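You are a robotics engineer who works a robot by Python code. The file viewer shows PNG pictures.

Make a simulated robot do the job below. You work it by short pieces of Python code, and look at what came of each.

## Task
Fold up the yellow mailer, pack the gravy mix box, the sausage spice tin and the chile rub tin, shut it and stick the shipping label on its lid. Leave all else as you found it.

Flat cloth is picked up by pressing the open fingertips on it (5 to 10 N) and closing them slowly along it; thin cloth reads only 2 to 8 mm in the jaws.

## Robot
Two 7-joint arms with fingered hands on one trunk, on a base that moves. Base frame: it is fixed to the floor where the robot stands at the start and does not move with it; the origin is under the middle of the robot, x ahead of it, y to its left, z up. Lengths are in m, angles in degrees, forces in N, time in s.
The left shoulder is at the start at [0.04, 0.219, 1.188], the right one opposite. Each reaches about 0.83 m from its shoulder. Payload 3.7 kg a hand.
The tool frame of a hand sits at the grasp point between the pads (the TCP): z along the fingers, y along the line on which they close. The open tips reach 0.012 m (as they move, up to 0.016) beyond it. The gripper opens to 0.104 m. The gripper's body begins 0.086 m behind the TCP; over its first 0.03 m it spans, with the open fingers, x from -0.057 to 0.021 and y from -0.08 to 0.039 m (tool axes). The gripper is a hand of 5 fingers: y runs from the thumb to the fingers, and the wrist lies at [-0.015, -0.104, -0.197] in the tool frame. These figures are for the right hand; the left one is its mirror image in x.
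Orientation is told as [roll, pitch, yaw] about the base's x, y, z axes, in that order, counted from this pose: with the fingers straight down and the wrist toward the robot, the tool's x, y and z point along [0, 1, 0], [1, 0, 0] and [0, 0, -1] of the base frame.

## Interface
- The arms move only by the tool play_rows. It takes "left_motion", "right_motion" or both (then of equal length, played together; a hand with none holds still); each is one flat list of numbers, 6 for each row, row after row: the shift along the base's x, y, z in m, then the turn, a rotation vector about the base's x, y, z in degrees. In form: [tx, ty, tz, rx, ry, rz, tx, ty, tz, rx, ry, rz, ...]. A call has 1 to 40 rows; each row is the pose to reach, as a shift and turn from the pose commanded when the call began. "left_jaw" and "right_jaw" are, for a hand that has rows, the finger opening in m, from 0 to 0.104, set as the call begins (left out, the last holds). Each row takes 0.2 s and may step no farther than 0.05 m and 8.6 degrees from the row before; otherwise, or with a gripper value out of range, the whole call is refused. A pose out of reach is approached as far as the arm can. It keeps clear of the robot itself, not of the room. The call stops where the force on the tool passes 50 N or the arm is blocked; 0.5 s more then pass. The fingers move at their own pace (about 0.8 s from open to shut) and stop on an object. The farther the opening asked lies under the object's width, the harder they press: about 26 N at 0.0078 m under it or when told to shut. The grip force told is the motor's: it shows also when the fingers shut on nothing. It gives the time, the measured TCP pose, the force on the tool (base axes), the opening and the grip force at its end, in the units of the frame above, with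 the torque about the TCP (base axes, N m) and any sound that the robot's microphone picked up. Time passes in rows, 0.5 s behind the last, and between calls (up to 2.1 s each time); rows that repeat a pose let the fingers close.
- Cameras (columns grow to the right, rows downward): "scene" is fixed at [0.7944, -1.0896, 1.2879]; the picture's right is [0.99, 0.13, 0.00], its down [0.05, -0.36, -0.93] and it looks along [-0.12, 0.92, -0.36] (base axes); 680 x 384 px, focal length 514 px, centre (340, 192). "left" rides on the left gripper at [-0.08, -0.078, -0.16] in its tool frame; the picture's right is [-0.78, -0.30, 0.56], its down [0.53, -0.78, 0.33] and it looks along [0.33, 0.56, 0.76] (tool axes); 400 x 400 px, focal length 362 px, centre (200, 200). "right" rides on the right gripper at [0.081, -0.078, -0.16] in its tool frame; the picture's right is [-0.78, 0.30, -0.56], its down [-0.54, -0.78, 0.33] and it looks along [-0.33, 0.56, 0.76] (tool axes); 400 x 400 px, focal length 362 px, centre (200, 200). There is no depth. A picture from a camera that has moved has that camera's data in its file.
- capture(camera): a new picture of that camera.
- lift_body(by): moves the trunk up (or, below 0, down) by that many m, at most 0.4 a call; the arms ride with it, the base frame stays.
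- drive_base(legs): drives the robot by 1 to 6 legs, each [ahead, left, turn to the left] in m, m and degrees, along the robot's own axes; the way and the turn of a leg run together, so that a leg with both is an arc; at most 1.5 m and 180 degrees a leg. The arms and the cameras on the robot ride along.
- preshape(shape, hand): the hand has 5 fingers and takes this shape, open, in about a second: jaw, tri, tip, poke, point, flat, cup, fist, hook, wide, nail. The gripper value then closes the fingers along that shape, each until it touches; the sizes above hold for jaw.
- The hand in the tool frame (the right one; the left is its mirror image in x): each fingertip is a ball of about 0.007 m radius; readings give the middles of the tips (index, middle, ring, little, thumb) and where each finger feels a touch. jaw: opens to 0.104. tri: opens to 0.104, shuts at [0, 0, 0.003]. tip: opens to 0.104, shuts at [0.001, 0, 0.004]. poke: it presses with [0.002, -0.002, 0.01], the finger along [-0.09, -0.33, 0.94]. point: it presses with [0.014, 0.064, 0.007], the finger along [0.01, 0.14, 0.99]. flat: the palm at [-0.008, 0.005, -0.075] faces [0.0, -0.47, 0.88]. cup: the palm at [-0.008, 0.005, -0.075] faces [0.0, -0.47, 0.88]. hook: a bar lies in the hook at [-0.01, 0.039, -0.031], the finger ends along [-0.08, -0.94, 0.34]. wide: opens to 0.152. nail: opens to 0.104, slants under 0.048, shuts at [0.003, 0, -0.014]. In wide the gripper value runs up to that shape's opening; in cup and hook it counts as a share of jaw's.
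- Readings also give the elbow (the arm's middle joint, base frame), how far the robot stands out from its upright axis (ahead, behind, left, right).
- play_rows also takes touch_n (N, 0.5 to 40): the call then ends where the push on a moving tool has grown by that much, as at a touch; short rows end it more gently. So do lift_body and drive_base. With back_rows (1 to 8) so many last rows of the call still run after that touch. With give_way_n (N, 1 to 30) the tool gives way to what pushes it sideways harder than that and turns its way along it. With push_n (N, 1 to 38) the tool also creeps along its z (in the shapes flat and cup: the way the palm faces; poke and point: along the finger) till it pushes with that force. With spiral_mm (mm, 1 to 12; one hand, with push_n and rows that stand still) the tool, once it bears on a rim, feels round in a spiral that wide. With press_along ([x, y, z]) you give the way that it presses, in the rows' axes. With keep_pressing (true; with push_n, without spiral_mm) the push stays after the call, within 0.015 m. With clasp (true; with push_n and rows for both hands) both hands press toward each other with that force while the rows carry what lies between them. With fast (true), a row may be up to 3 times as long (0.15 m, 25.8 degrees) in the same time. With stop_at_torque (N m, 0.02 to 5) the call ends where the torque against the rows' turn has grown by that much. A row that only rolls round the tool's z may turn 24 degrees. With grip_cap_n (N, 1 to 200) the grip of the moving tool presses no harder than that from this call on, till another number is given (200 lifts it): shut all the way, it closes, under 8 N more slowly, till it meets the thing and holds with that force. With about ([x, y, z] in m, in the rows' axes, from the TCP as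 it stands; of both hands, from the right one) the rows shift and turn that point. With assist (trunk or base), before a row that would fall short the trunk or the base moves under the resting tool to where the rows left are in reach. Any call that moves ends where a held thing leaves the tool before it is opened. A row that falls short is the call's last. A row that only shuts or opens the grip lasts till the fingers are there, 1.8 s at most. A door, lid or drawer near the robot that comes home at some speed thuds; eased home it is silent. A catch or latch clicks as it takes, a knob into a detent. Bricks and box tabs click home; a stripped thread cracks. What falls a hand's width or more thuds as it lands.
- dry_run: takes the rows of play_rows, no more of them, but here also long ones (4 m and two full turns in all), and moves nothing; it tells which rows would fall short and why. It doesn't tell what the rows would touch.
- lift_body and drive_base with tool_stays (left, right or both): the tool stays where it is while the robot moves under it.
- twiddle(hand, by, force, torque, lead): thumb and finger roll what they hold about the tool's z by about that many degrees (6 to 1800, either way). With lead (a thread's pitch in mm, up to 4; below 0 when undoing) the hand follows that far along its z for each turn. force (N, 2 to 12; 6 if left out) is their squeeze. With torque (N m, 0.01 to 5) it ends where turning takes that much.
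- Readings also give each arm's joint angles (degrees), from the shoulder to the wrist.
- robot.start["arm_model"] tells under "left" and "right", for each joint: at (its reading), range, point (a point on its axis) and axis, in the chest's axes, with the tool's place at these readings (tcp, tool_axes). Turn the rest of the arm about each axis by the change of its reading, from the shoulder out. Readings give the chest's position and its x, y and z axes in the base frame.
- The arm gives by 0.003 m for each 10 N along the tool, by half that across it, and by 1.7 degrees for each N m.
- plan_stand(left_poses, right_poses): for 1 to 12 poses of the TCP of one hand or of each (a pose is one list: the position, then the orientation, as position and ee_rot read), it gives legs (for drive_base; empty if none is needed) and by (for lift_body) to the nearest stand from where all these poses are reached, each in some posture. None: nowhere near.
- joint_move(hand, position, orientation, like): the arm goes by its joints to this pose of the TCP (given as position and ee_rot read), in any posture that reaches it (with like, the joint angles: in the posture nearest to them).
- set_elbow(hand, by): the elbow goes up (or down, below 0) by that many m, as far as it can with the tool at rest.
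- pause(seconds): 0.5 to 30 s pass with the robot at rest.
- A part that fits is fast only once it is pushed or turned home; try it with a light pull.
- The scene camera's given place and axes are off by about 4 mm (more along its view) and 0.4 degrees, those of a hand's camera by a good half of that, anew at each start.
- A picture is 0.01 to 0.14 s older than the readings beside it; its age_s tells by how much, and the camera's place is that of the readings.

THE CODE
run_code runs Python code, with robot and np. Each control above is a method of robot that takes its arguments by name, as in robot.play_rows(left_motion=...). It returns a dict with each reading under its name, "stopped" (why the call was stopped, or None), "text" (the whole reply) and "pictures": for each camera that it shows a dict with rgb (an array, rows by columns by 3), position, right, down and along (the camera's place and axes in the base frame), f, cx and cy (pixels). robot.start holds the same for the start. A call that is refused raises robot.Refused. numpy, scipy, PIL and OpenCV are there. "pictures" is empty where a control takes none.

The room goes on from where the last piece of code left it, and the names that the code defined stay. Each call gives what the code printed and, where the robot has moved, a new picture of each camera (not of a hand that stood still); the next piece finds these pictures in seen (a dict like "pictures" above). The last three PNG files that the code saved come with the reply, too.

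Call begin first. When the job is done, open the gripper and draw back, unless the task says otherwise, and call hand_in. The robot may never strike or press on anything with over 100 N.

Request:
begin()

```text
The code runs in /workdir/runs/start0.
time_s: 0.0
left_position: [0.4257, -0.0248, 1.1181]
left_ee_rot: [0.2, 0.1, 0.0]
left_contact_force: [1.4, 0.9, 0.0]
left_torque: [0.01, -0.01, 0.01]
left_gripper_width: 0.1034
left_finger_force: 0.0
left_shape: jaw
left_fingertips: [[-0.0065, 0.0579, 0.0029], [0.0107, 0.0584, 0.004], [0.0278, 0.0606, 0.0006], [0.0417, 0.0568, -0.0187], [-0.0005, -0.0597, 0.0016]]
left_joint angles: [99.8, 13.7, -74.8, 110.2, 67.2, -105.9, 89.7]
left_elbow: [0.3473, 0.2739, 1.2454]
right_position: [0.3622, -0.3231, 1.0649]
right_ee_rot: [0.1, 0.0, 0.1]
right_contact_force: [-0.9, -0.8, 0.6]
right_torque: [-0.01, 0.03, 0.01]
right_gripper_width: 0.1037
right_finger_force: 0.0
right_shape: jaw
right_fingertips: [[0.0053, 0.0578, 0.0023], [-0.011, 0.0594, 0.0043], [-0.0281, 0.059, 0.0009], [-0.0429, 0.057, -0.0186], [-0.0003, -0.059, 0.0021]]
right_joint angles: [14.4, 81.9, 9.0, 138.1, 74.7, -86.5, 46.3]
right_elbow: [0.072, -0.5349, 1.1544]
trunk travel left (down, up): [-0.425, 0.046]
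robot x, y, heading: [0.0004, 0.0008, -0.1]
stands out: [0.502, 0.326, 0.335, 0.608]
chest position: [0.0021, -0.0018, 1.1888]
chest axes: [[1.0, 0.0, -0.0016], [0.0, 1.0, 0.0018], [0.0016, -0.0018, 1.0]]
at 0 s; pictures: scene, right, left
```

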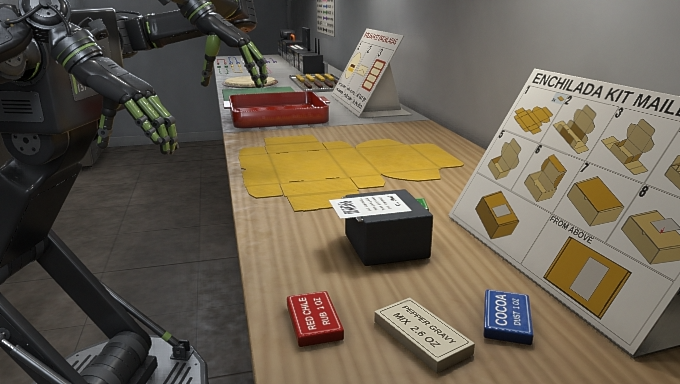

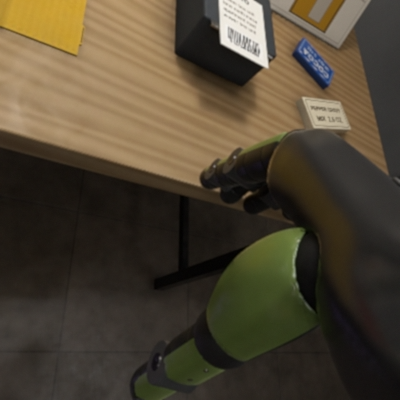

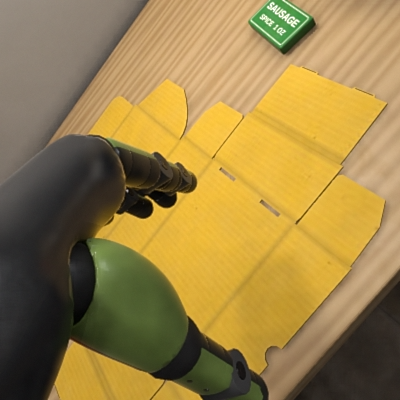

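```python
from PIL import Image
import cv2, json
print(robot.start.keys())
for k,p in robot.start['pictures'].items():
    print(k, {a:(b if a!='rgb' else b.shape) for a,b in p.items()})
print(json.dumps(robot.start['arm_model'], default=lambda o:o.tolist()))
def up(rgb, box=None, s=3, name='a.png'):
    im=Image.fromarray(np.asarray(rgb).astype(np.uint8))
    if box: im=im.crop(box)
    im=im.resize((int(im.width*s),int(im.height*s)),Image.LANCZOS); im.save(name); return im
P=robot.start['pictures']
up(P['scene']['rgb'],(440,50,680,370),4,'a.png')
up(P['scene']['rgb'],(220,100,480,280),5,'b.png')
up(P['scene']['rgb'],None,2,'c.png')
```

```text
dict_keys(['stopped', 'text', 'time_s', 'left_position', 'left_ee_rot', 'left_contact_force', 'left_torque', 'left_gripper_width', 'left_finger_force', 'left_shape', 'left_fingertips', 'left_joint angles', 'left_elbow', 'right_position', 'right_ee_rot', 'right_contact_force', 'right_torque', 'right_gripper_width', 'right_finger_force', 'right_shape', 'right_fingertips', 'right_joint angles', 'right_elbow', 'trunk travel left (down, up)', 'robot x, y, heading', 'stands out', 'chest position', 'chest axes', 'pictures', 'arm_model'])
scene {'position': array([ 0.7944, -1.0896,  1.2879]), 'right': array([0.9916, 0.1292, 0.    ]), 'down': array([ 0.0466, -0.3579, -0.9326]), 'along': array([-0.1205,  0.9248, -0.3609]), 'f': 514.4, 'cx': 340.0, 'cy': 192.0, 'age_s': 0.02, 'rgb': (384, 680, 3)}
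right {'position': array([ 0.2844, -0.2411,  1.2255]), 'right': array([ 0.2971, -0.7771,  0.5549]), 'down': array([-0.7769, -0.5345, -0.3327]), 'along': array([ 0.5551, -0.3323, -0.7626]), 'f': 362.2, 'cx': 200.0, 'cy': 200.0, 'age_s': 0.039, 'rgb': (400, 400, 3)}
left {'position': array([ 0.3469, -0.1062,  1.2781]), 'right': array([-0.2959, -0.7748, -0.5588]), 'down': array([-0.7771,  0.5354, -0.3309]), 'along': array([ 0.5556,  0.3363, -0.7604]), 'f': 362.2, 'cx': 200.0, 'cy': 200.0, 'age_s': 0.031, 'rgb': (400, 400, 3)}
{"left": {"at": [99.76, 13.71, -74.75, 110.21, 67.18, -105.92, 89.69], "range": [[-66.0, 170.0], [-23.0, 147.0], [-147.0, 147.0], [2.0, 144.0], [-164.0, 164.0], [-115.0, 115.0], [-172.0, 172.0]], "point": [[0.0382, 0.1527, 0.0004], [0.0382, 0.2212, 0.0003], [0.1293, 0.2438, 0.016], [0.3454, 0.2778, 0.0588], [0.3495, 0.1857, 0.085], [0.3173, -0.0056, 0.1297], [0.3505, -0.0058, 0.0858]], "axis": [[0.0, -1.0, 0.0018], [-0.1711, 0.0017, 0.9853], [-0.9572, -0.2374, -0.1658], [0.2265, -0.2571, -0.9395], [0.1615, 0.9611, -0.2241], [-0.7975, -0.0067, -0.6033], [-0.6033, 0.002, 0.7975]], "slides": [false, false, false, false, false, false, false], "tcp": [0.4221, -0.0211, -0.0674], "tool_axes": [[0.0001, 1.0, -0.0024], [1.0, -0.0001, 0.0019], [0.0019, -0.0024, -1.0]]}, "right": {"at": [14.44, 81.91, 8.96, 138.08, 74.69, -86.49, 46.31], "range": [[-66.0, 170.0], [-23.0, 147.0], [-147.0, 147.0], [2.0, 144.0], [-164.0, 164.0], [-115.0, 115.0], [-172.0, 172.0]], "point": [[0.0382, -0.1485, 0.0009], [0.0382, -0.2171, 0.001], [0.0415, -0.3113, -0.0118], [0.0677, -0.5316, -0.0337], [0.1368, -0.4774, 0.0047], [0.2536, -0.3335, 0.0774], [0.2868, -0.3336, 0.0335]], "axis": [[0.0, -1.0, 0.0018], [-0.968, -0.0004, -0.2509], [0.0353, -0.9903, -0.1345], [-0.3961, -0.1374, 0.9079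], [0.5867, 0.7227, 0.3654], [0.5767, -0.6896, 0.4381], [0.6035, -0.0019, -0.7974]], "slides": [false, false, false, false, false, false, false], "tcp": [0.3585, -0.319, -0.1197], "tool_axes": [[-0.0001, 1.0, -0.0025], [1.0, 0.0001, 0.0021], [0.0021, -0.0025, -1.0]]}}
at 0 s; pictures: a.png, b.png, c.png
```

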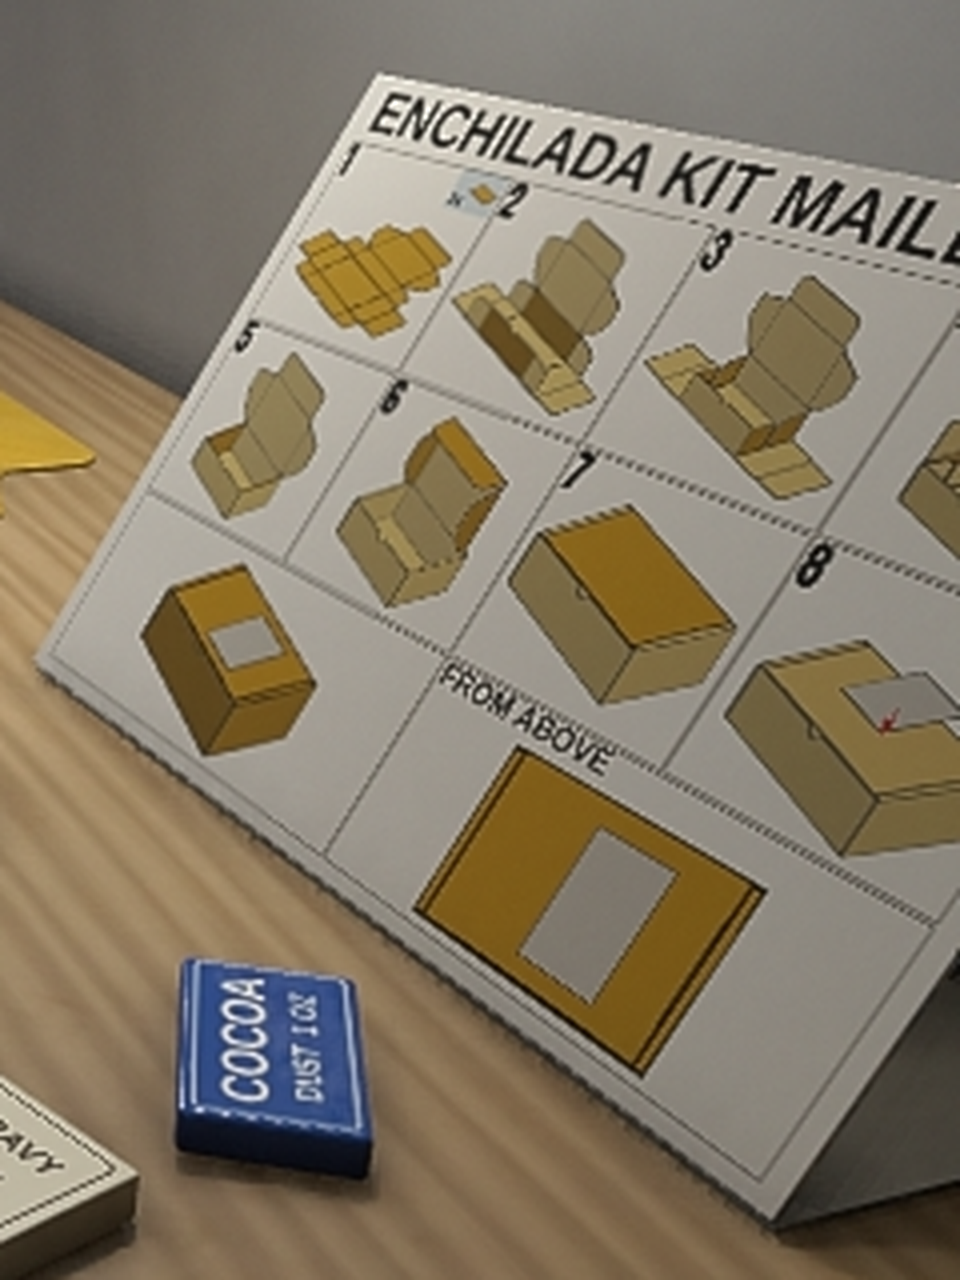

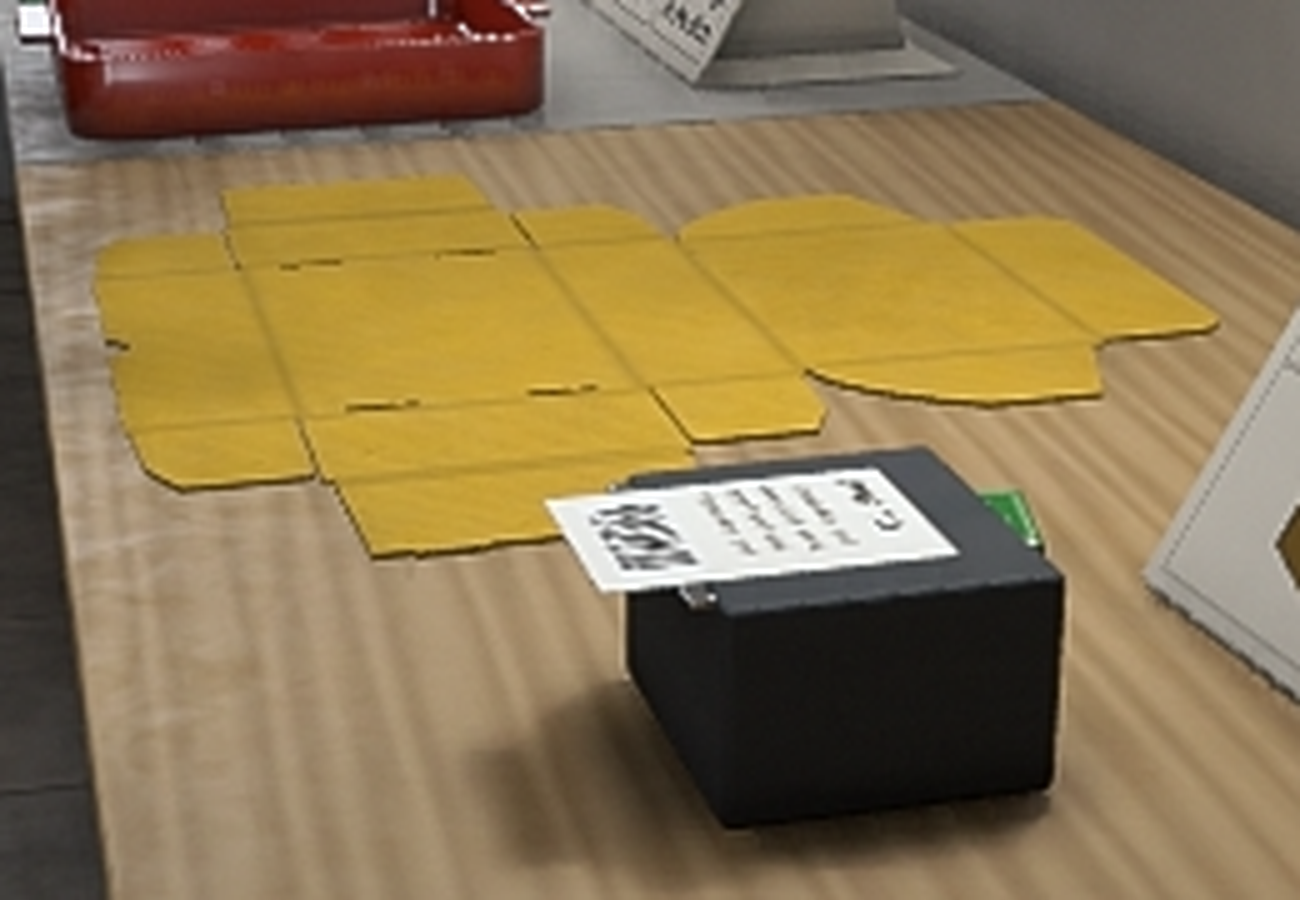

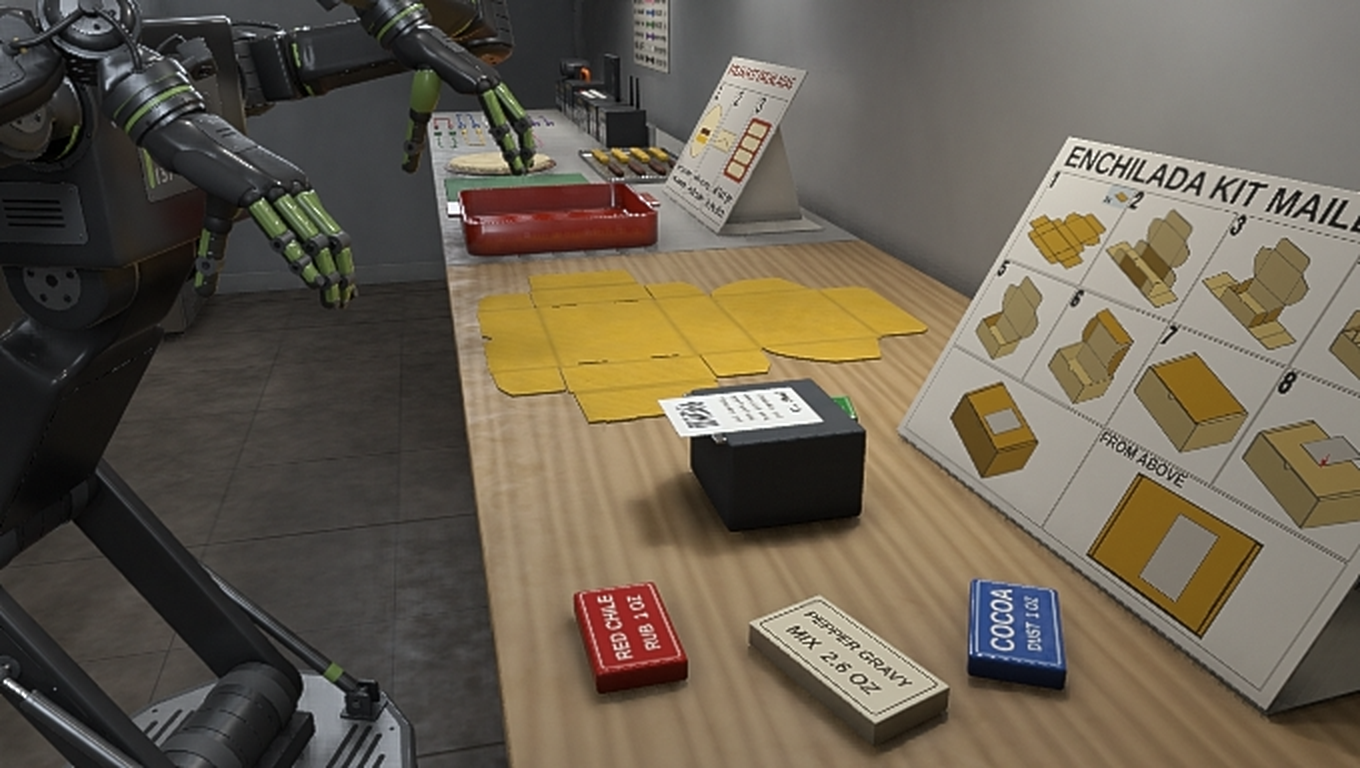

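```python
from scipy.spatial.transform import Rotation as Rot
np.set_printoptions(precision=4,suppress=True,linewidth=160)
def ray(p,u,v):
    d=np.array(p['along'])+np.array(p['right'])*(u-p['cx'])/p['f']+np.array(p['down'])*(v-p['cy'])/p['f']
    return np.array(p['position']),d/np.linalg.norm(d)
def onz(p,u,v,z):
    o,d=ray(p,u,v); return o+d*(z-o[2])/d[2]
def proj(p,X):
    X=np.asarray(X,float)-np.array(p['position'])
    a=X@np.array(p['along'])
    return np.stack([p['cx']+p['f']*(X@np.array(p['right']))/a,p['cy']+p['f']*(X@np.array(p['down']))/a],-1)
def tri(*obs):
    A=np.zeros((3,3));b=np.zeros(3)
    rs=[ray(*o) for o in obs]
    for o,d in rs:
        M=np.eye(3)-np.outer(d,d);A+=M;b+=M@o
    X=np.linalg.solve(A,b)
    return X,[round(float(np.linalg.norm(np.cross(X-o,d))),4) for o,d in rs]
def grid(p,box=None,s=3,name='a.png',step=20):
    rgb=np.asarray(p['rgb']).astype(np.uint8)
    if box is None: box=(0,0,rgb.shape[1],rgb.shape[0])
    im=np.array(Image.fromarray(rgb).crop(box).resize((int((box[2]-box[0])*s),int((box[3]-box[1])*s)),Image.LANCZOS))
    for u in range((box[0]//step+1)*step,box[2],step):
        x=int((u-box[0])*s); cv2.line(im,(x,0),(x,8),(0,255,255),1); cv2.putText(im,str(u),(x-12,20),0,0.4,(0,255,255),1)
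    for v in range((box[1]//step+1)*step,box[3],step):
        y=int((v-box[1])*s); cv2.line(im,(0,y),(8,y),(0,255,255),1); cv2.putText(im,str(v),(10,y+4),0,0.4,(0,255,255),1)
    Image.fromarray(im).save(name); return im
grid(P['left'],None,3,'a.png');grid(P['right'],None,3,'b.png')
```

```text
at 0 s; pictures: a.png, b.png
```

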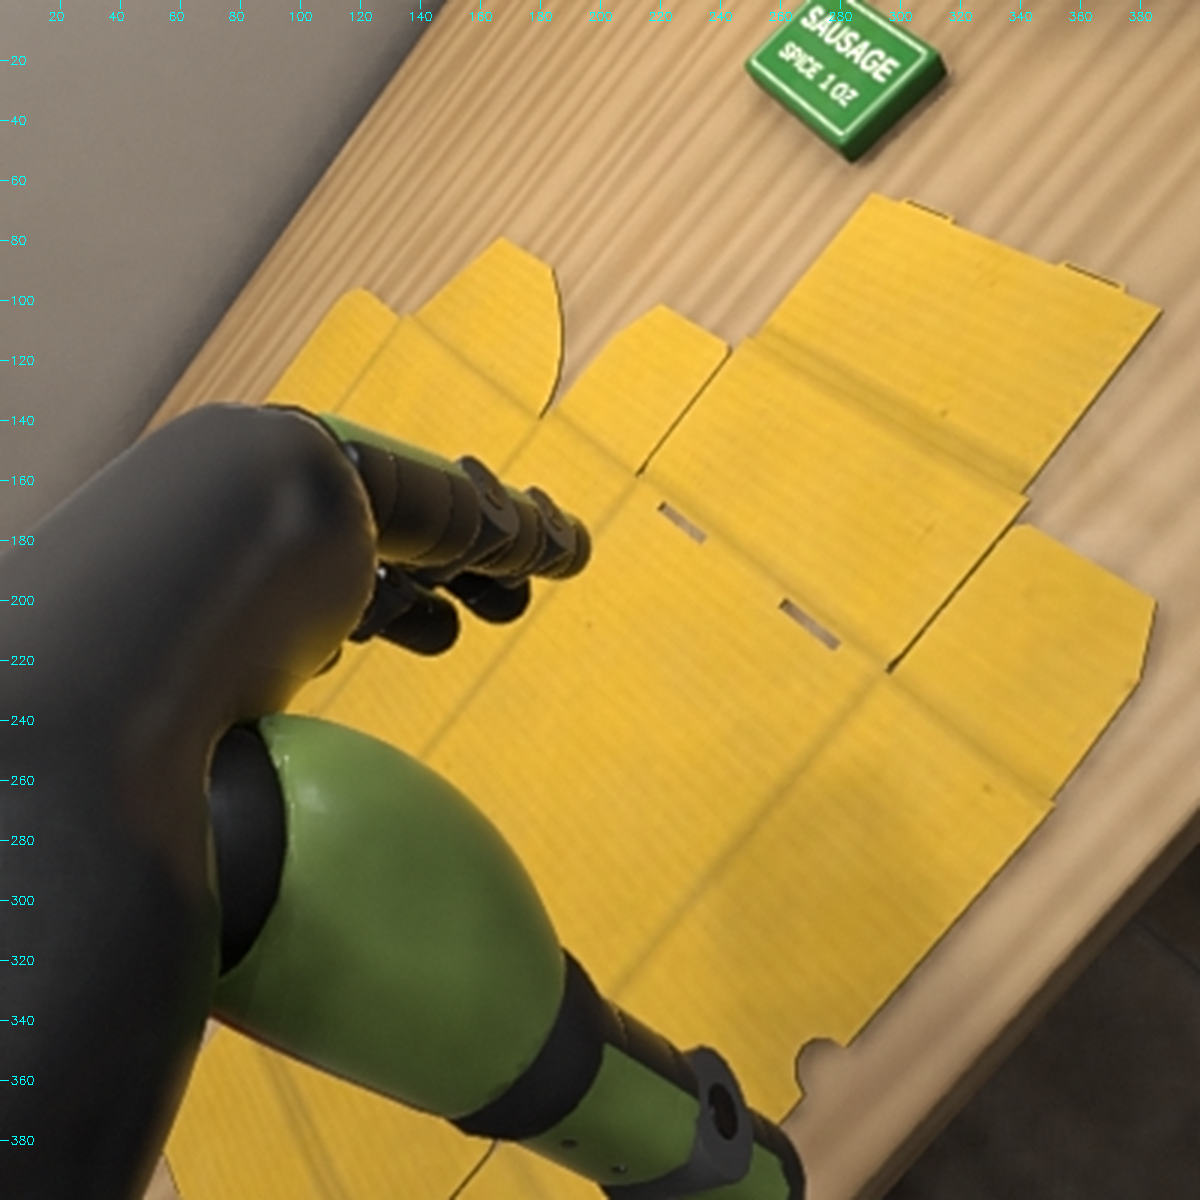

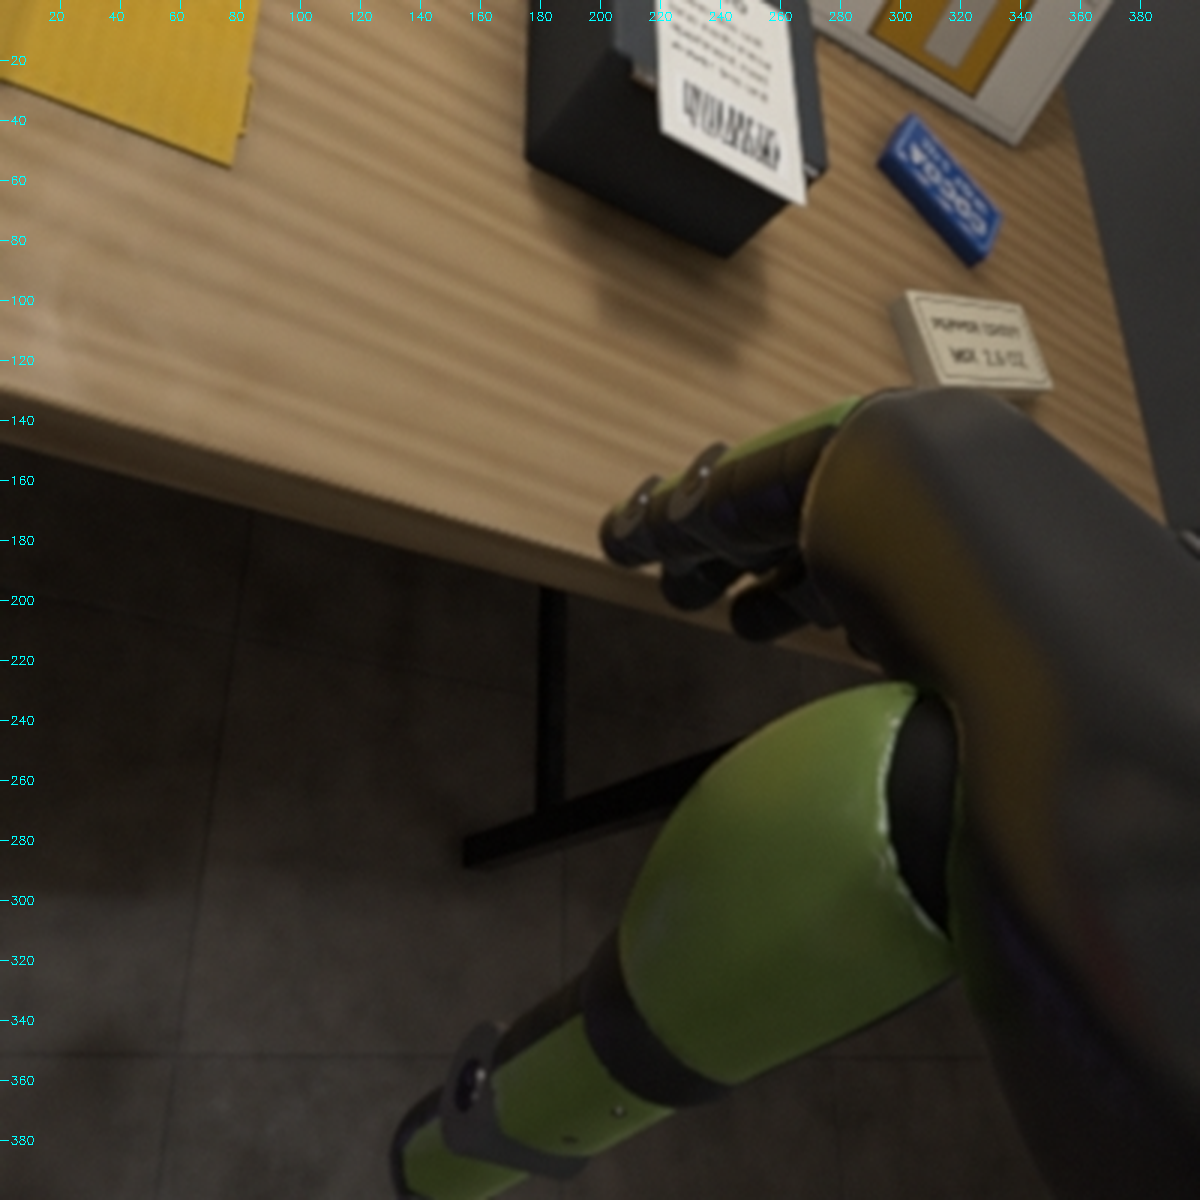

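```python
S,L,R=P['scene'],P['left'],P['right']
sb=lambda x,y:(220+x/5,100+y/5)
print(tri((S,*sb(372,557)),(L,1161/3,311/3),(R,232/3,167/3)))
print(tri((S,*sb(1101,396)),(L,502/3,237/3)))
print(tri((S,*sb(182,491)),(L,1156/3,600/3)))
print(tri((S,*sb(693,442)),(L,729/3,345/3)))
print(tri((S,*sb(602,590)),(R,805/3,204/3)))
print(tri((S,*sb(546,500)),(R,662/3,130/3)))
def ortho(p,z,xr,yr,res=0.001,name=None,step=0.05):
    # picture up = +x, picture left = +y
    xs=np.arange(xr[1],xr[0],-res); ys=np.arange(yr[1],yr[0],-res)
    X,Y=np.meshgrid(xs,ys,indexing='ij')
    pts=np.stack([X,Y,np.full_like(X,z)],-1)
    uv=proj(p,pts)-0.5
    im=cv2.remap(np.asarray(p['rgb']).astype(np.uint8),uv[...,0].astype(np.float32),uv[...,1].astype(np.float32),cv2.INTER_CUBIC)
    im=np.ascontiguousarray(im)
    for x in np.arange(np.ceil(xr[0]/step)*step,xr[1],step):
        r=int(round((xr[1]-x)/res)); cv2.line(im,(0,r),(10,r),(0,255,255),1); cv2.putText(im,'%.2f'%x,(12,r+4),0,0.4,(0,255,255),1)
        for y in np.arange(np.ceil(yr[0]/step)*step,yr[1],step):
            c=int(round((yr[1]-y)/res)); cv2.circle(im,(c,r),1,(0,80,255),-1)
    for y in np.arange(np.ceil(yr[0]/step)*step,yr[1],step):
        c=int(round((yr[1]-y)/res)); cv2.line(im,(c,0),(c,10),(0,255,255),1); cv2.putText(im,'%.2f'%y,(c-16,22),0,0.4,(0,255,255),1)
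    if name: Image.fromarray(im).save(name)
    return im
```

```text
(array([ 0.5897, -0.1867,  0.8943]), [0.0041, 0.0018, 0.0046])
(array([0.8802, 0.0374, 0.8942]), [0.0035, 0.0035])
(array([ 0.4953, -0.1289,  0.891 ]), [0.0011, 0.0011])
(array([ 0.702 , -0.047 ,  0.8945]), [0.0038, 0.0038])
(array([ 0.7042, -0.3764,  0.97  ]), [0.0034, 0.0034])
(array([ 0.6758, -0.3052,  0.9693]), [0.0029, 0.0029])
at 0 s; pictures: none, as the robot has not moved
```

```python
ortho(S,0.892,(0.4,1.15),(-0.8,0.45),0.001,'a.png')
ortho(L,0.892,(0.4,1.05),(-0.3,0.35),0.0006,'b.png');
```

```text
at 0 s; pictures: a.png, b.png
```

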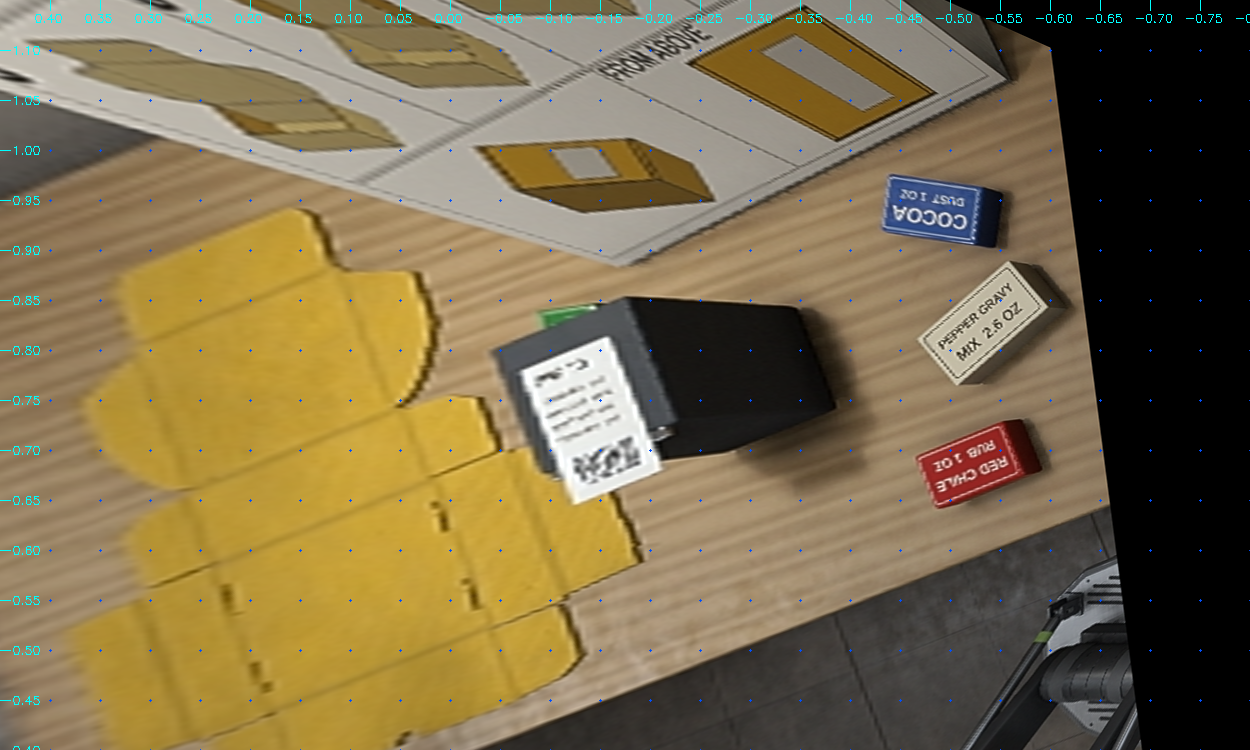

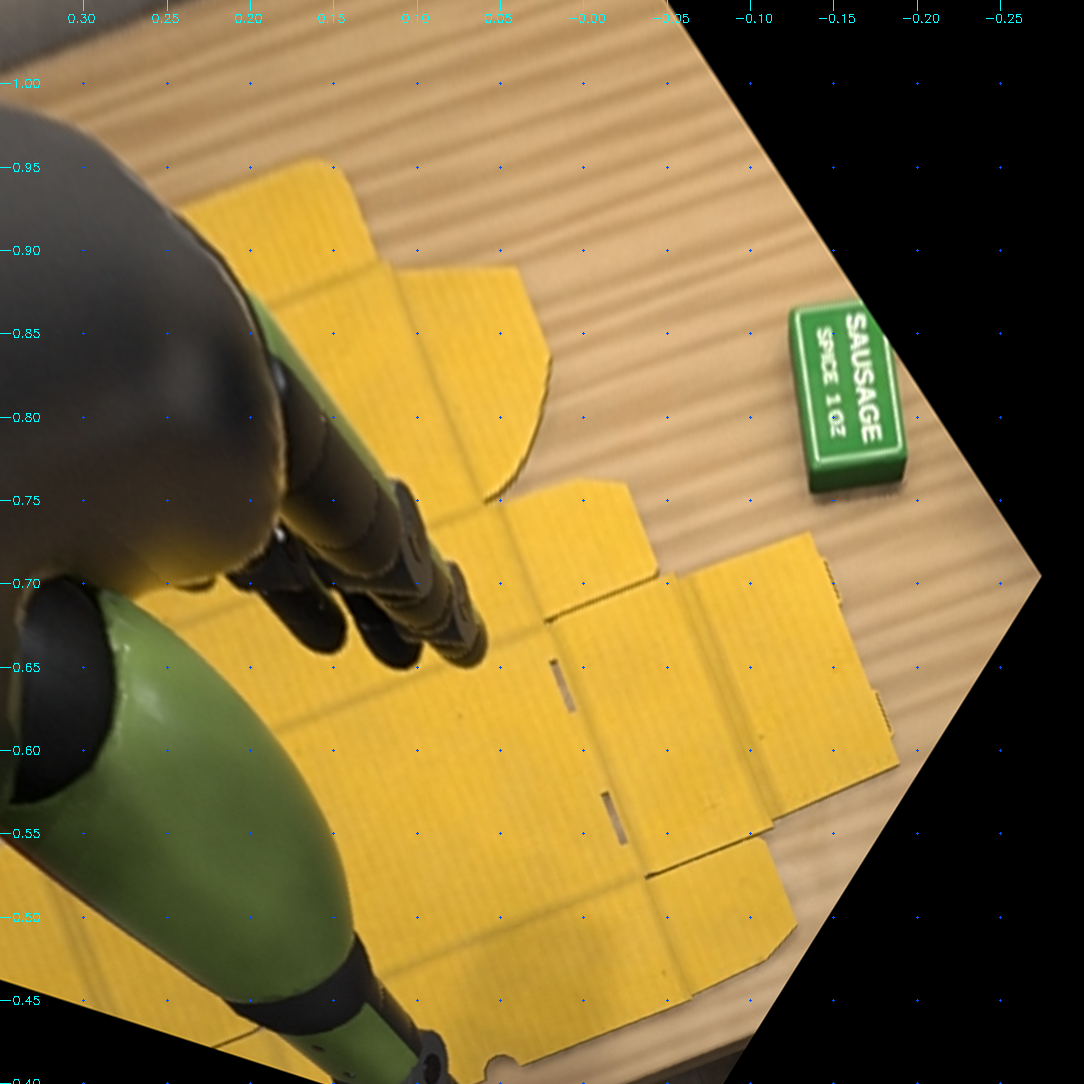

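```python
z=0.892
e1=onz(R,0,388/3,z); e2=onz(R,600/3,560/3,z); e3=onz(S,511/2,767/2,z); e4=onz(S,447/2,268/2,z); e5=onz(L,1199/3,808/3,z); e6=onz(L,830/3,1170/3,z)
for e in (e1,e2,e3,e4,e5,e6): print(e)
for a,b in ((e1,e2),(e4,e3),(e6,e5),(e6,e2)):
    d=a-b; print(np.degrees(np.arctan2(-d[0],d[1])))
print(robot.start['text'])
```

```text
[ 0.4646 -0.1743  0.892 ]
[ 0.5438 -0.38    0.892 ]
[ 0.6457 -0.6589  0.892 ]
[0.2521 0.3592 0.892 ]
[ 0.43   -0.1022  0.892 ]
[0.3782 0.0601 0.892 ]
21.055337514020948
21.135611092410763
17.714426407267748
20.621922449465217
time_s: 0.0
left_position: [0.4257, -0.0248, 1.1181]
left_ee_rot: [0.2, 0.1, 0.0]
left_contact_force: [1.4, 0.9, 0.0]
left_torque: [0.01, -0.01, 0.01]
left_gripper_width: 0.1034
left_finger_force: 0.0
left_shape: jaw
left_fingertips: [[-0.0065, 0.0579, 0.0029], [0.0107, 0.0584, 0.004], [0.0278, 0.0606, 0.0006], [0.0417, 0.0568, -0.0187], [-0.0005, -0.0597, 0.0016]]
left_joint angles: [99.8, 13.7, -74.8, 110.2, 67.2, -105.9, 89.7]
left_elbow: [0.3473, 0.2739, 1.2454]
right_position: [0.3622, -0.3231, 1.0649]
right_ee_rot: [0.1, 0.0, 0.1]
right_contact_force: [-0.9, -0.8, 0.6]
right_torque: [-0.01, 0.03, 0.01]
right_gripper_width: 0.1037
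right_finger_force: 0.0
right_shape: jaw
right_fingertips: [[0.0053, 0.0578, 0.0023], [-0.011, 0.0594, 0.0043], [-0.0281, 0.059, 0.0009], [-0.0429, 0.057, -0.0186], [-0.0003, -0.059, 0.0021]]
right_joint angles: [14.4, 81.9, 9.0, 138.1, 74.7, -86.5, 46.3]
right_elbow: [0.072, -0.5349, 1.1544]
trunk travel left (down, up): [-0.425, 0.046]
robot x, y, heading: [0.0004, 0.0008, -0.1]
stands out: [0.502, 0.326, 0.335, 0.608]
chest position: [0.0021, -0.0018, 1.1888]
chest axes: [[1.0, 0.0, -0.0016], [0.0, 1.0, 0.0018], [0.0016, -0.0018, 1.0]]
at 0 s; pictures: none, as the robot has not moved
```

```python
lib = r'''
import numpy as np, cv2
from PIL import Image
from scipy.spatial.transform import Rotation as Rot, Slerp
TH=np.radians(21.1)
RT=Rot.from_euler('z',TH).as_matrix()   # table -> base
R0=np.array([[0,1,0],[1,0,0],[0,0,-1.]])
def Rrpy(r,p,y): return Rot.from_euler('xyz',[r,p,y],degrees=True).as_matrix()@R0
def rpy(R): return Rot.from_matrix(R@R0.T).as_euler('xyz',degrees=True)
def rx(a): return Rot.from_euler('x',a,degrees=True).as_matrix()
def ry(a): return Rot.from_euler('y',a,degrees=True).as_matrix()
def rz(a): return Rot.from_euler('z',a,degrees=True).as_matrix()
A=lambda *a: np.array(a if len(a)>1 else a[0],float)
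def unit(v): v=np.asarray(v,float); return v/np.linalg.norm(v)
def tcam(p):
    q=dict(p)
    for k in ('position','right','down','along'): q[k]=RT.T@np.array(p[k])
    return q
'''
exec(lib)
ST={'r':robot.start}
def upd(r):
    d=dict(ST['r']); d.update(r); ST['r']=d; ST['last']=r; return r
def pose(h):
    r=ST['r']; return RT.T@A(r[h+'_position']), RT.T@Rrpy(*r[h+'_ee_rot'])
def tips(h):
    p,R=pose(h); return p+A(ST['r'][h+'_fingertips'])@R.T
def force(h): return RT.T@A(ST['r'][h+'_contact_force'])
def show(hs=('left','right')):
    r=ST['r']
    if isinstance(hs,str): hs=(hs,)
    for h in hs:
        p,R=pose(h)
        print(h[0].upper(),'p',p,'rpy',rpy(R).round(1),'F',force(h).round(1),'w',r[h+'_gripper_width'],'gf',r[h+'_finger_force'],r[h+'_shape'],'q',r[h+'_joint angles'])
    l=ST.get('last',{})
    ex={k:v for k,v in l.items() if any(s in k for s in('touch','sound','heard','feel','mean'))}
    print('  t',r['time_s'],'stopped:',l.get('stopped'),ex)
def cap(c): 
    return tcam(robot.capture(camera=c)['pictures'][c])
AM=robot.start['arm_model']
def fk(h,q,full=False):
    m=AM[h]; Rm=np.eye(3); t=np.zeros(3); pts=[];axs=[]
    for i in range(7):
        a=A(m['axis'][i]);c=A(m['point'][i])
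        pts.append(Rm@c+t); axs.append(Rm@a)
        Ri=Rot.from_rotvec(unit(a)*np.radians(q[i]-m['at'][i])).as_matrix()
        t=Rm@(c-Ri@c)+t; Rm=Rm@Ri
    p=Rm@A(m['tcp'])+t; Rt=Rm@A(m['tool_axes']).T
    return (p,Rt,np.array(pts),np.array(axs)) if full else (p,Rt)
for h in('left','right'):
    print(fk(h,AM[h]['at'])[0]+A(robot.start['chest position']))
    p,Rt,pts,axs=fk(h,[0,0,0,2,0,0,0],True); print(p,Rt,pts,axs,sep='\n')
Rt_=tcam(R); St=tcam(S); Lt=tcam(L)
print('foot',onz(Rt_,155,288,0.0),onz(Rt_,183,272,0.03))
ortho(St,0.892,(0.3,1.15),(-1.0,0.3),0.001,'a.png');
```

```text
[ 0.4242 -0.0229  1.1214]
[ 0.0223  0.2049 -0.8318]
[[ 0.0001  0.8202 -0.5721]
 [ 1.     -0.001  -0.0013]
 [-0.0016 -0.5721 -0.8202]]
[[ 0.0382  0.1527  0.0004]
 [ 0.0382  0.2212  0.0003]
 [ 0.0383  0.221  -0.0949]
 [ 0.0586  0.2207 -0.3169]
 [ 0.042   0.2205 -0.4113]
 [ 0.0494  0.2202 -0.6102]
 [ 0.0515  0.2201 -0.6652]]
[[ 0.     -1.      0.0018]
 [ 1.     -0.0001  0.0016]
 [-0.0016  0.0017  1.    ]
 [-0.0001 -1.      0.0017]
 [-0.0366  0.0017  0.9993]
 [-0.0002 -1.      0.0017]
 [-0.0367  0.0017  0.9993]]
[ 0.3606 -0.3208  1.0691]
[ 0.0222 -0.2036 -0.8311]
[[ 0.      0.8202 -0.5721]
 [ 1.     -0.0011 -0.0015]
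 [-0.0018 -0.5721 -0.8202]]
[[ 0.0382 -0.1485  0.0009]
 [ 0.0382 -0.2171  0.001 ]
 [ 0.0383 -0.2173 -0.0941]
 [ 0.0587 -0.2177 -0.3161]
 [ 0.0421 -0.2179 -0.4105]
 [ 0.0494 -0.2182 -0.6095]
 [ 0.0514 -0.2183 -0.6645]]
[[ 0.     -1.      0.0018]
 [-1.      0.     -0.0016]
 [ 0.0016 -0.0018 -1.    ]
 [ 0.     -1.      0.0018]
 [ 0.0366 -0.0018 -0.9993]
 [ 0.     -1.      0.0018]
 [ 0.0367 -0.0018 -0.9994]]
foot [ 0.4146 -0.9448  0.    ] [ 0.4807 -1.0467  0.03  ]
at 0 s; pictures: a.png
```

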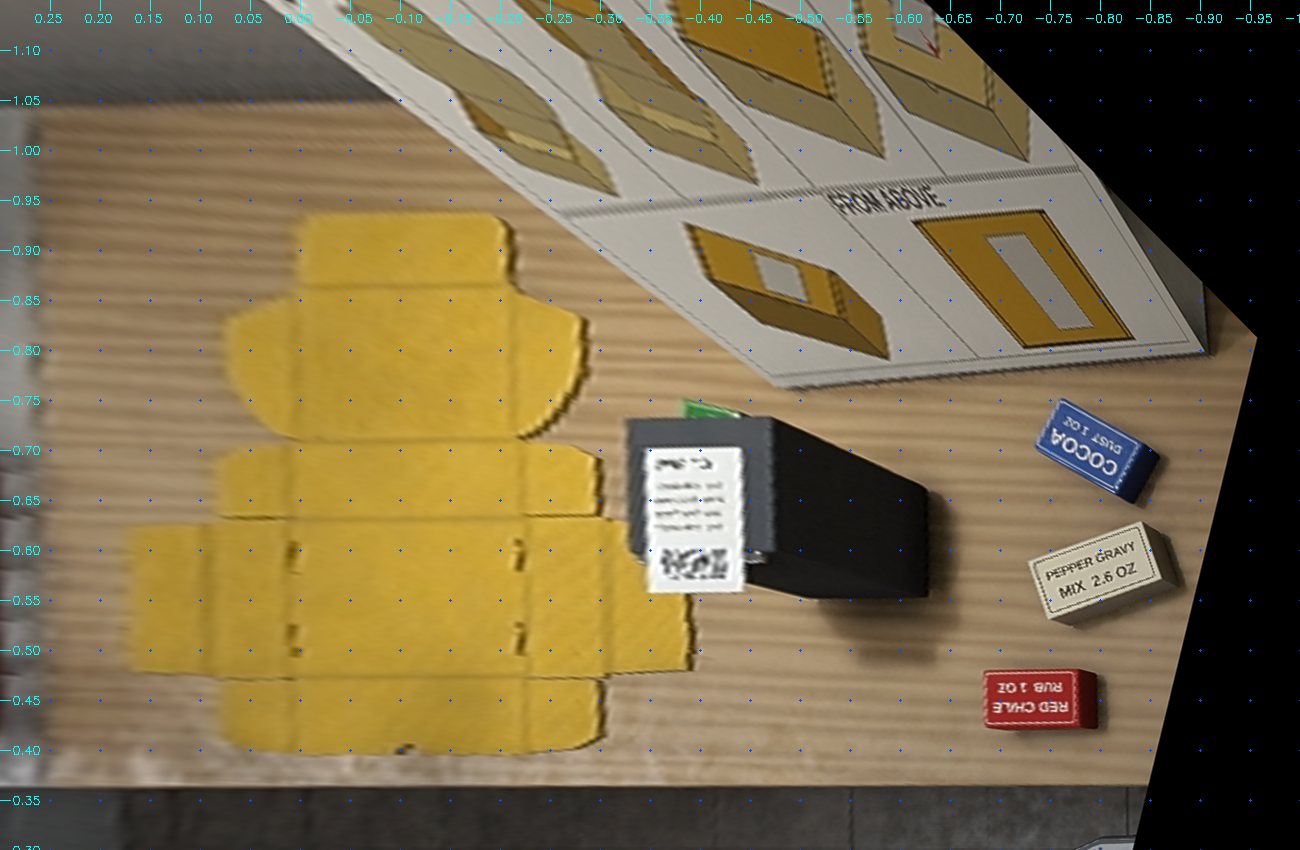

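```python
CMD={}
def sync(hs=('left','right')):
    if isinstance(hs,str): hs=(hs,)
    for h in hs: CMD[h]=pose(h)
sync()
def interp(a,b,s):
    dR=Rot.from_matrix(b[1]@a[1].T).as_rotvec()
    return (a[0]+(b[0]-a[0])*s, Rot.from_rotvec(dR*s).as_matrix()@a[1])
def pdist(a,b): return np.linalg.norm(b[0]-a[0]), np.degrees(Rot.from_matrix(b[1]@a[1].T).magnitude())
def norm_wp(h,w):
    if w is None: return None
    if isinstance(w,tuple) or (isinstance(w,np.ndarray) and w.ndim==1): w=[w]
    out=[];cur=CMD[h]
    for x in w:
        if isinstance(x,tuple): cur=(A(x[0]) if x[0] is not None else cur[0], x[1] if x[1] is not None else cur[1])
        else: cur=(A(x),cur[1])
        out.append(cur)
    return out
def dense(W,step,ang,hold=0):
    n=max(len(w) for w in W.values())
    for h in W: W[h]=W[h]+[W[h][-1]]*(n-len(W[h]))
    out={h:[] for h in W}; cur={h:CMD[h] for h in W}
    for i in range(n):
        k=1
        for h in W:
            d,a=pdist(cur[h],W[h][i]); k=max(k,int(np.ceil(d/step-1e-6)),int(np.ceil(a/ang-1e-6)))
        for h in W:
            out[h]+=[interp(cur[h],W[h][i],(j+1)/k) for j in range(k)]; cur[h]=W[h][i]
    for h in W: out[h]+=[out[h][-1]]*hold
    return out
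def torows(h,ps):
    p0,Rc=CMD[h]; rows=[]
    for p,Rm in ps:
        rows+=list(RT@(p-p0))+list(RT@Rot.from_matrix(Rm@Rc.T).as_rotvec(degrees=True))
    return [float(x) for x in rows]
def mv(L=None,R=None,step=0.03,ang=6,hold=0,lj=None,rj=None,quiet=False,chunk=40,**kw):
    W={h:norm_wp(h,w) for h,w in(('left',L),('right',R)) if w is not None}
    D=dense(W,step,ang,hold); n=len(next(iter(D.values())))
    for i in range(0,n,chunk):
        args=dict(kw)
        for h in D: args[h+'_motion']=torows(h,D[h][i:i+chunk])
        if lj is not None: args['left_jaw']=lj
        if rj is not None: args['right_jaw']=rj
        r=upd(robot.play_rows(**args))
        bad=r['stopped'] is not None
        for h in D:
            tgt=D[h][min(i+chunk,n)-1]; d,a=pdist(pose(h),tgt)
            if bad or 'push_n' in kw or 'give_way_n' in kw: sync(h)
            elif d>0.012 or a>5: print('  !!',h,'off by',round(d,4),round(a,1)); sync(h); bad=True
            else: CMD[h]=tgt
        notes=extra(r)
        if notes: print('  NOTE',notes)
        if bad: break
    if not quiet: show(tuple(D))
    return r
KNOWN=('time_s','left_','right_','trunk travel','robot x','stands out','chest ')
def extra(r): return [l for l in r['text'].split('\n') if l.strip() and (not l.startswith(KNOWN) or 'touch' in l or 'feel' in l)]
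def dry(L=None,R=None,step=1,ang=90):
    W={h:norm_wp(h,w) for h,w in(('left',L),('right',R)) if w is not None}
    D=dense(W,step,ang)
    r=robot.dry_run(**{h+'_motion':torows(h,D[h]) for h in D}); print(r['text']); return r
def basepose():
    x,y,hd=ST['r']['robot x, y, heading']; return RT.T@A(x,y,0),hd-21.1
def drive_to(u,v,hd=0,**kw):
    b,h=basepose(); d=rz(h).T@(A(u,v,0)-b)
    legs=[[float(d[0]),float(d[1]),0.]]
    if abs(hd-h)>0.7: legs.append([0,0,float(hd-h)])
    r=upd(robot.drive_base(legs=legs,**kw)); sync(); print('base',basepose(),r['stopped'],extra(r)); return r
def shape(h,s):
    r=upd(robot.preshape(shape=s,hand=h)); print(h,s,extra(r)); return r
drive_to(0.04,-0.11); show()
print(ST['r']['text'])
```

```text
base (array([ 0.0403, -0.1113,  0.    ]), 0.0) None []
L p [ 0.4641 -0.1366  1.119 ] rpy [0.2 0.1 0.1] F [ 0.5  0.5 -0.9] w 0.1035 gf 0.1 jaw q [99.8, 13.6, -74.8, 110.1, 67.2, -106.0, 89.7]
R p [ 0.4014 -0.4334  1.0635] rpy [0.1 0.  0. ] F [-0.2 -0.  -0.3] w 0.1035 gf 0.0 jaw q [14.6, 82.0, 8.8, 138.0, 74.9, -86.4, 46.3]
  t 2.5 stopped: None {}
time_s: 2.5
left_position: [0.4822, 0.0396, 1.119]
left_ee_rot: [0.2, 0.1, 21.2]
left_contact_force: [0.3, 0.6, -0.9]
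left_torque: [0.01, 0.0, 0.02]
left_gripper_width: 0.1035
left_finger_force: 0.1
left_shape: jaw
left_fingertips: [[-0.0065, 0.0579, 0.0029], [0.0107, 0.0584, 0.004], [0.0278, 0.0606, 0.0006], [0.0417, 0.0568, -0.0187], [-0.0005, -0.0597, 0.0016]]
left_joint angles: [99.8, 13.6, -74.8, 110.1, 67.2, -106.0, 89.7]
left_elbow: [0.3029, 0.2909, 1.2478]
right_position: [0.5305, -0.2598, 1.0635]
right_ee_rot: [0.1, 0.0, 21.1]
right_contact_force: [-0.2, -0.1, -0.3]
right_torque: [0.02, 0.01, 0.0]
right_gripper_width: 0.1035
right_finger_force: 0.0
right_shape: jaw
right_fingertips: [[0.0053, 0.0578, 0.0023], [-0.011, 0.0594, 0.0043], [-0.0281, 0.059, 0.0009], [-0.0429, 0.057, -0.0186], [-0.0003, -0.059, 0.0021]]
right_joint angles: [14.6, 82.0, 8.8, 138.0, 74.9, -86.4, 46.3]
right_elbow: [0.3358, -0.5595, 1.1542]
trunk travel left (down, up): [-0.425, 0.046]
robot x, y, heading: [0.0777, -0.0893, 21.1]
stands out: [0.501, 0.326, 0.333, 0.608]
chest position: [0.0781, -0.0905, 1.188]
chest axes: [[0.9328, 0.3603, -0.0013], [-0.3603, 0.9328, 0.0023], [0.0021, -0.0017, 1.0]]
at 2 s; pictures: scene, right, left
```

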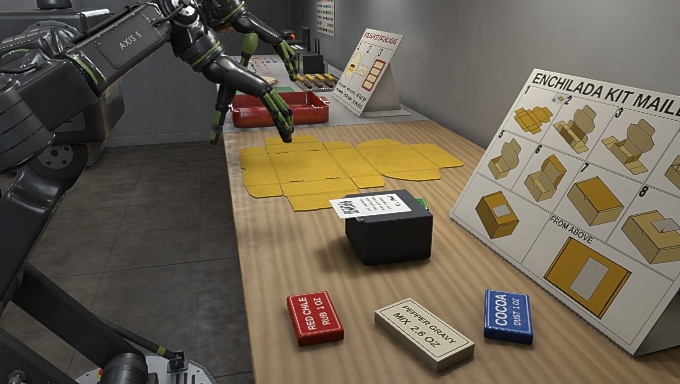

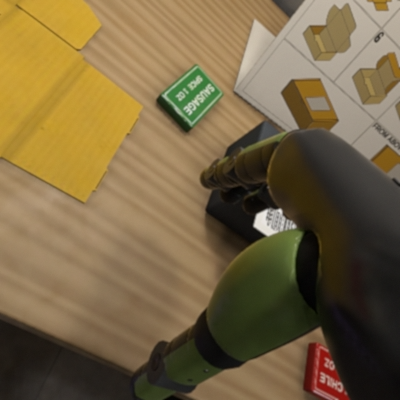

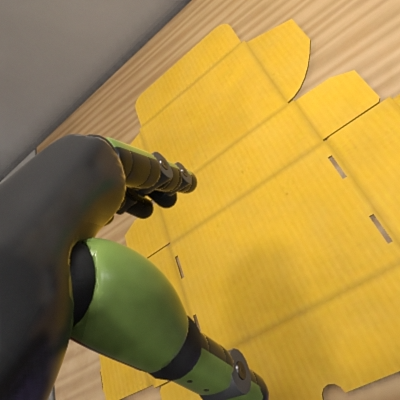

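```python
mv(R=(A(0.55,-0.52,1.10),Rrpy(0,-15,-20)),L=(A(0.47,-0.02,1.16),Rrpy(0,0,-25)))
pr=cap('right'); up(pr['rgb'],None,3,'a.png')
pl=cap('left'); ortho(pl,0.892,(0.35,1.0),(-0.42,0.22),0.0006,'b.png');
```

```text
NOTE ["left joints allow a turn about the tool's z of: [180.0, -160.0]", "right joints allow a turn about the tool's z of: [40.0, -200.0]"]
L p [ 0.4708 -0.0179  1.159 ] rpy [  0.1   0.1 -24.9] F [ 0.6  0.3 -0.2] w 0.1035 gf 0.1 jaw q [99.5, 41.0, -66.2, 117.5, 81.1, -90.5, 51.3]
R p [ 0.5515 -0.5171  1.1031] rpy [ -0.1 -14.8 -19.7] F [-0.6  0.8  0.8] w 0.1035 gf 0.1 jaw q [47.4, 64.6, -20.0, 114.6, 43.9, -89.9, 44.5]
  t 4.8 stopped: None {}
at 5 s; pictures: scene, right, left, a.png, b.png
```

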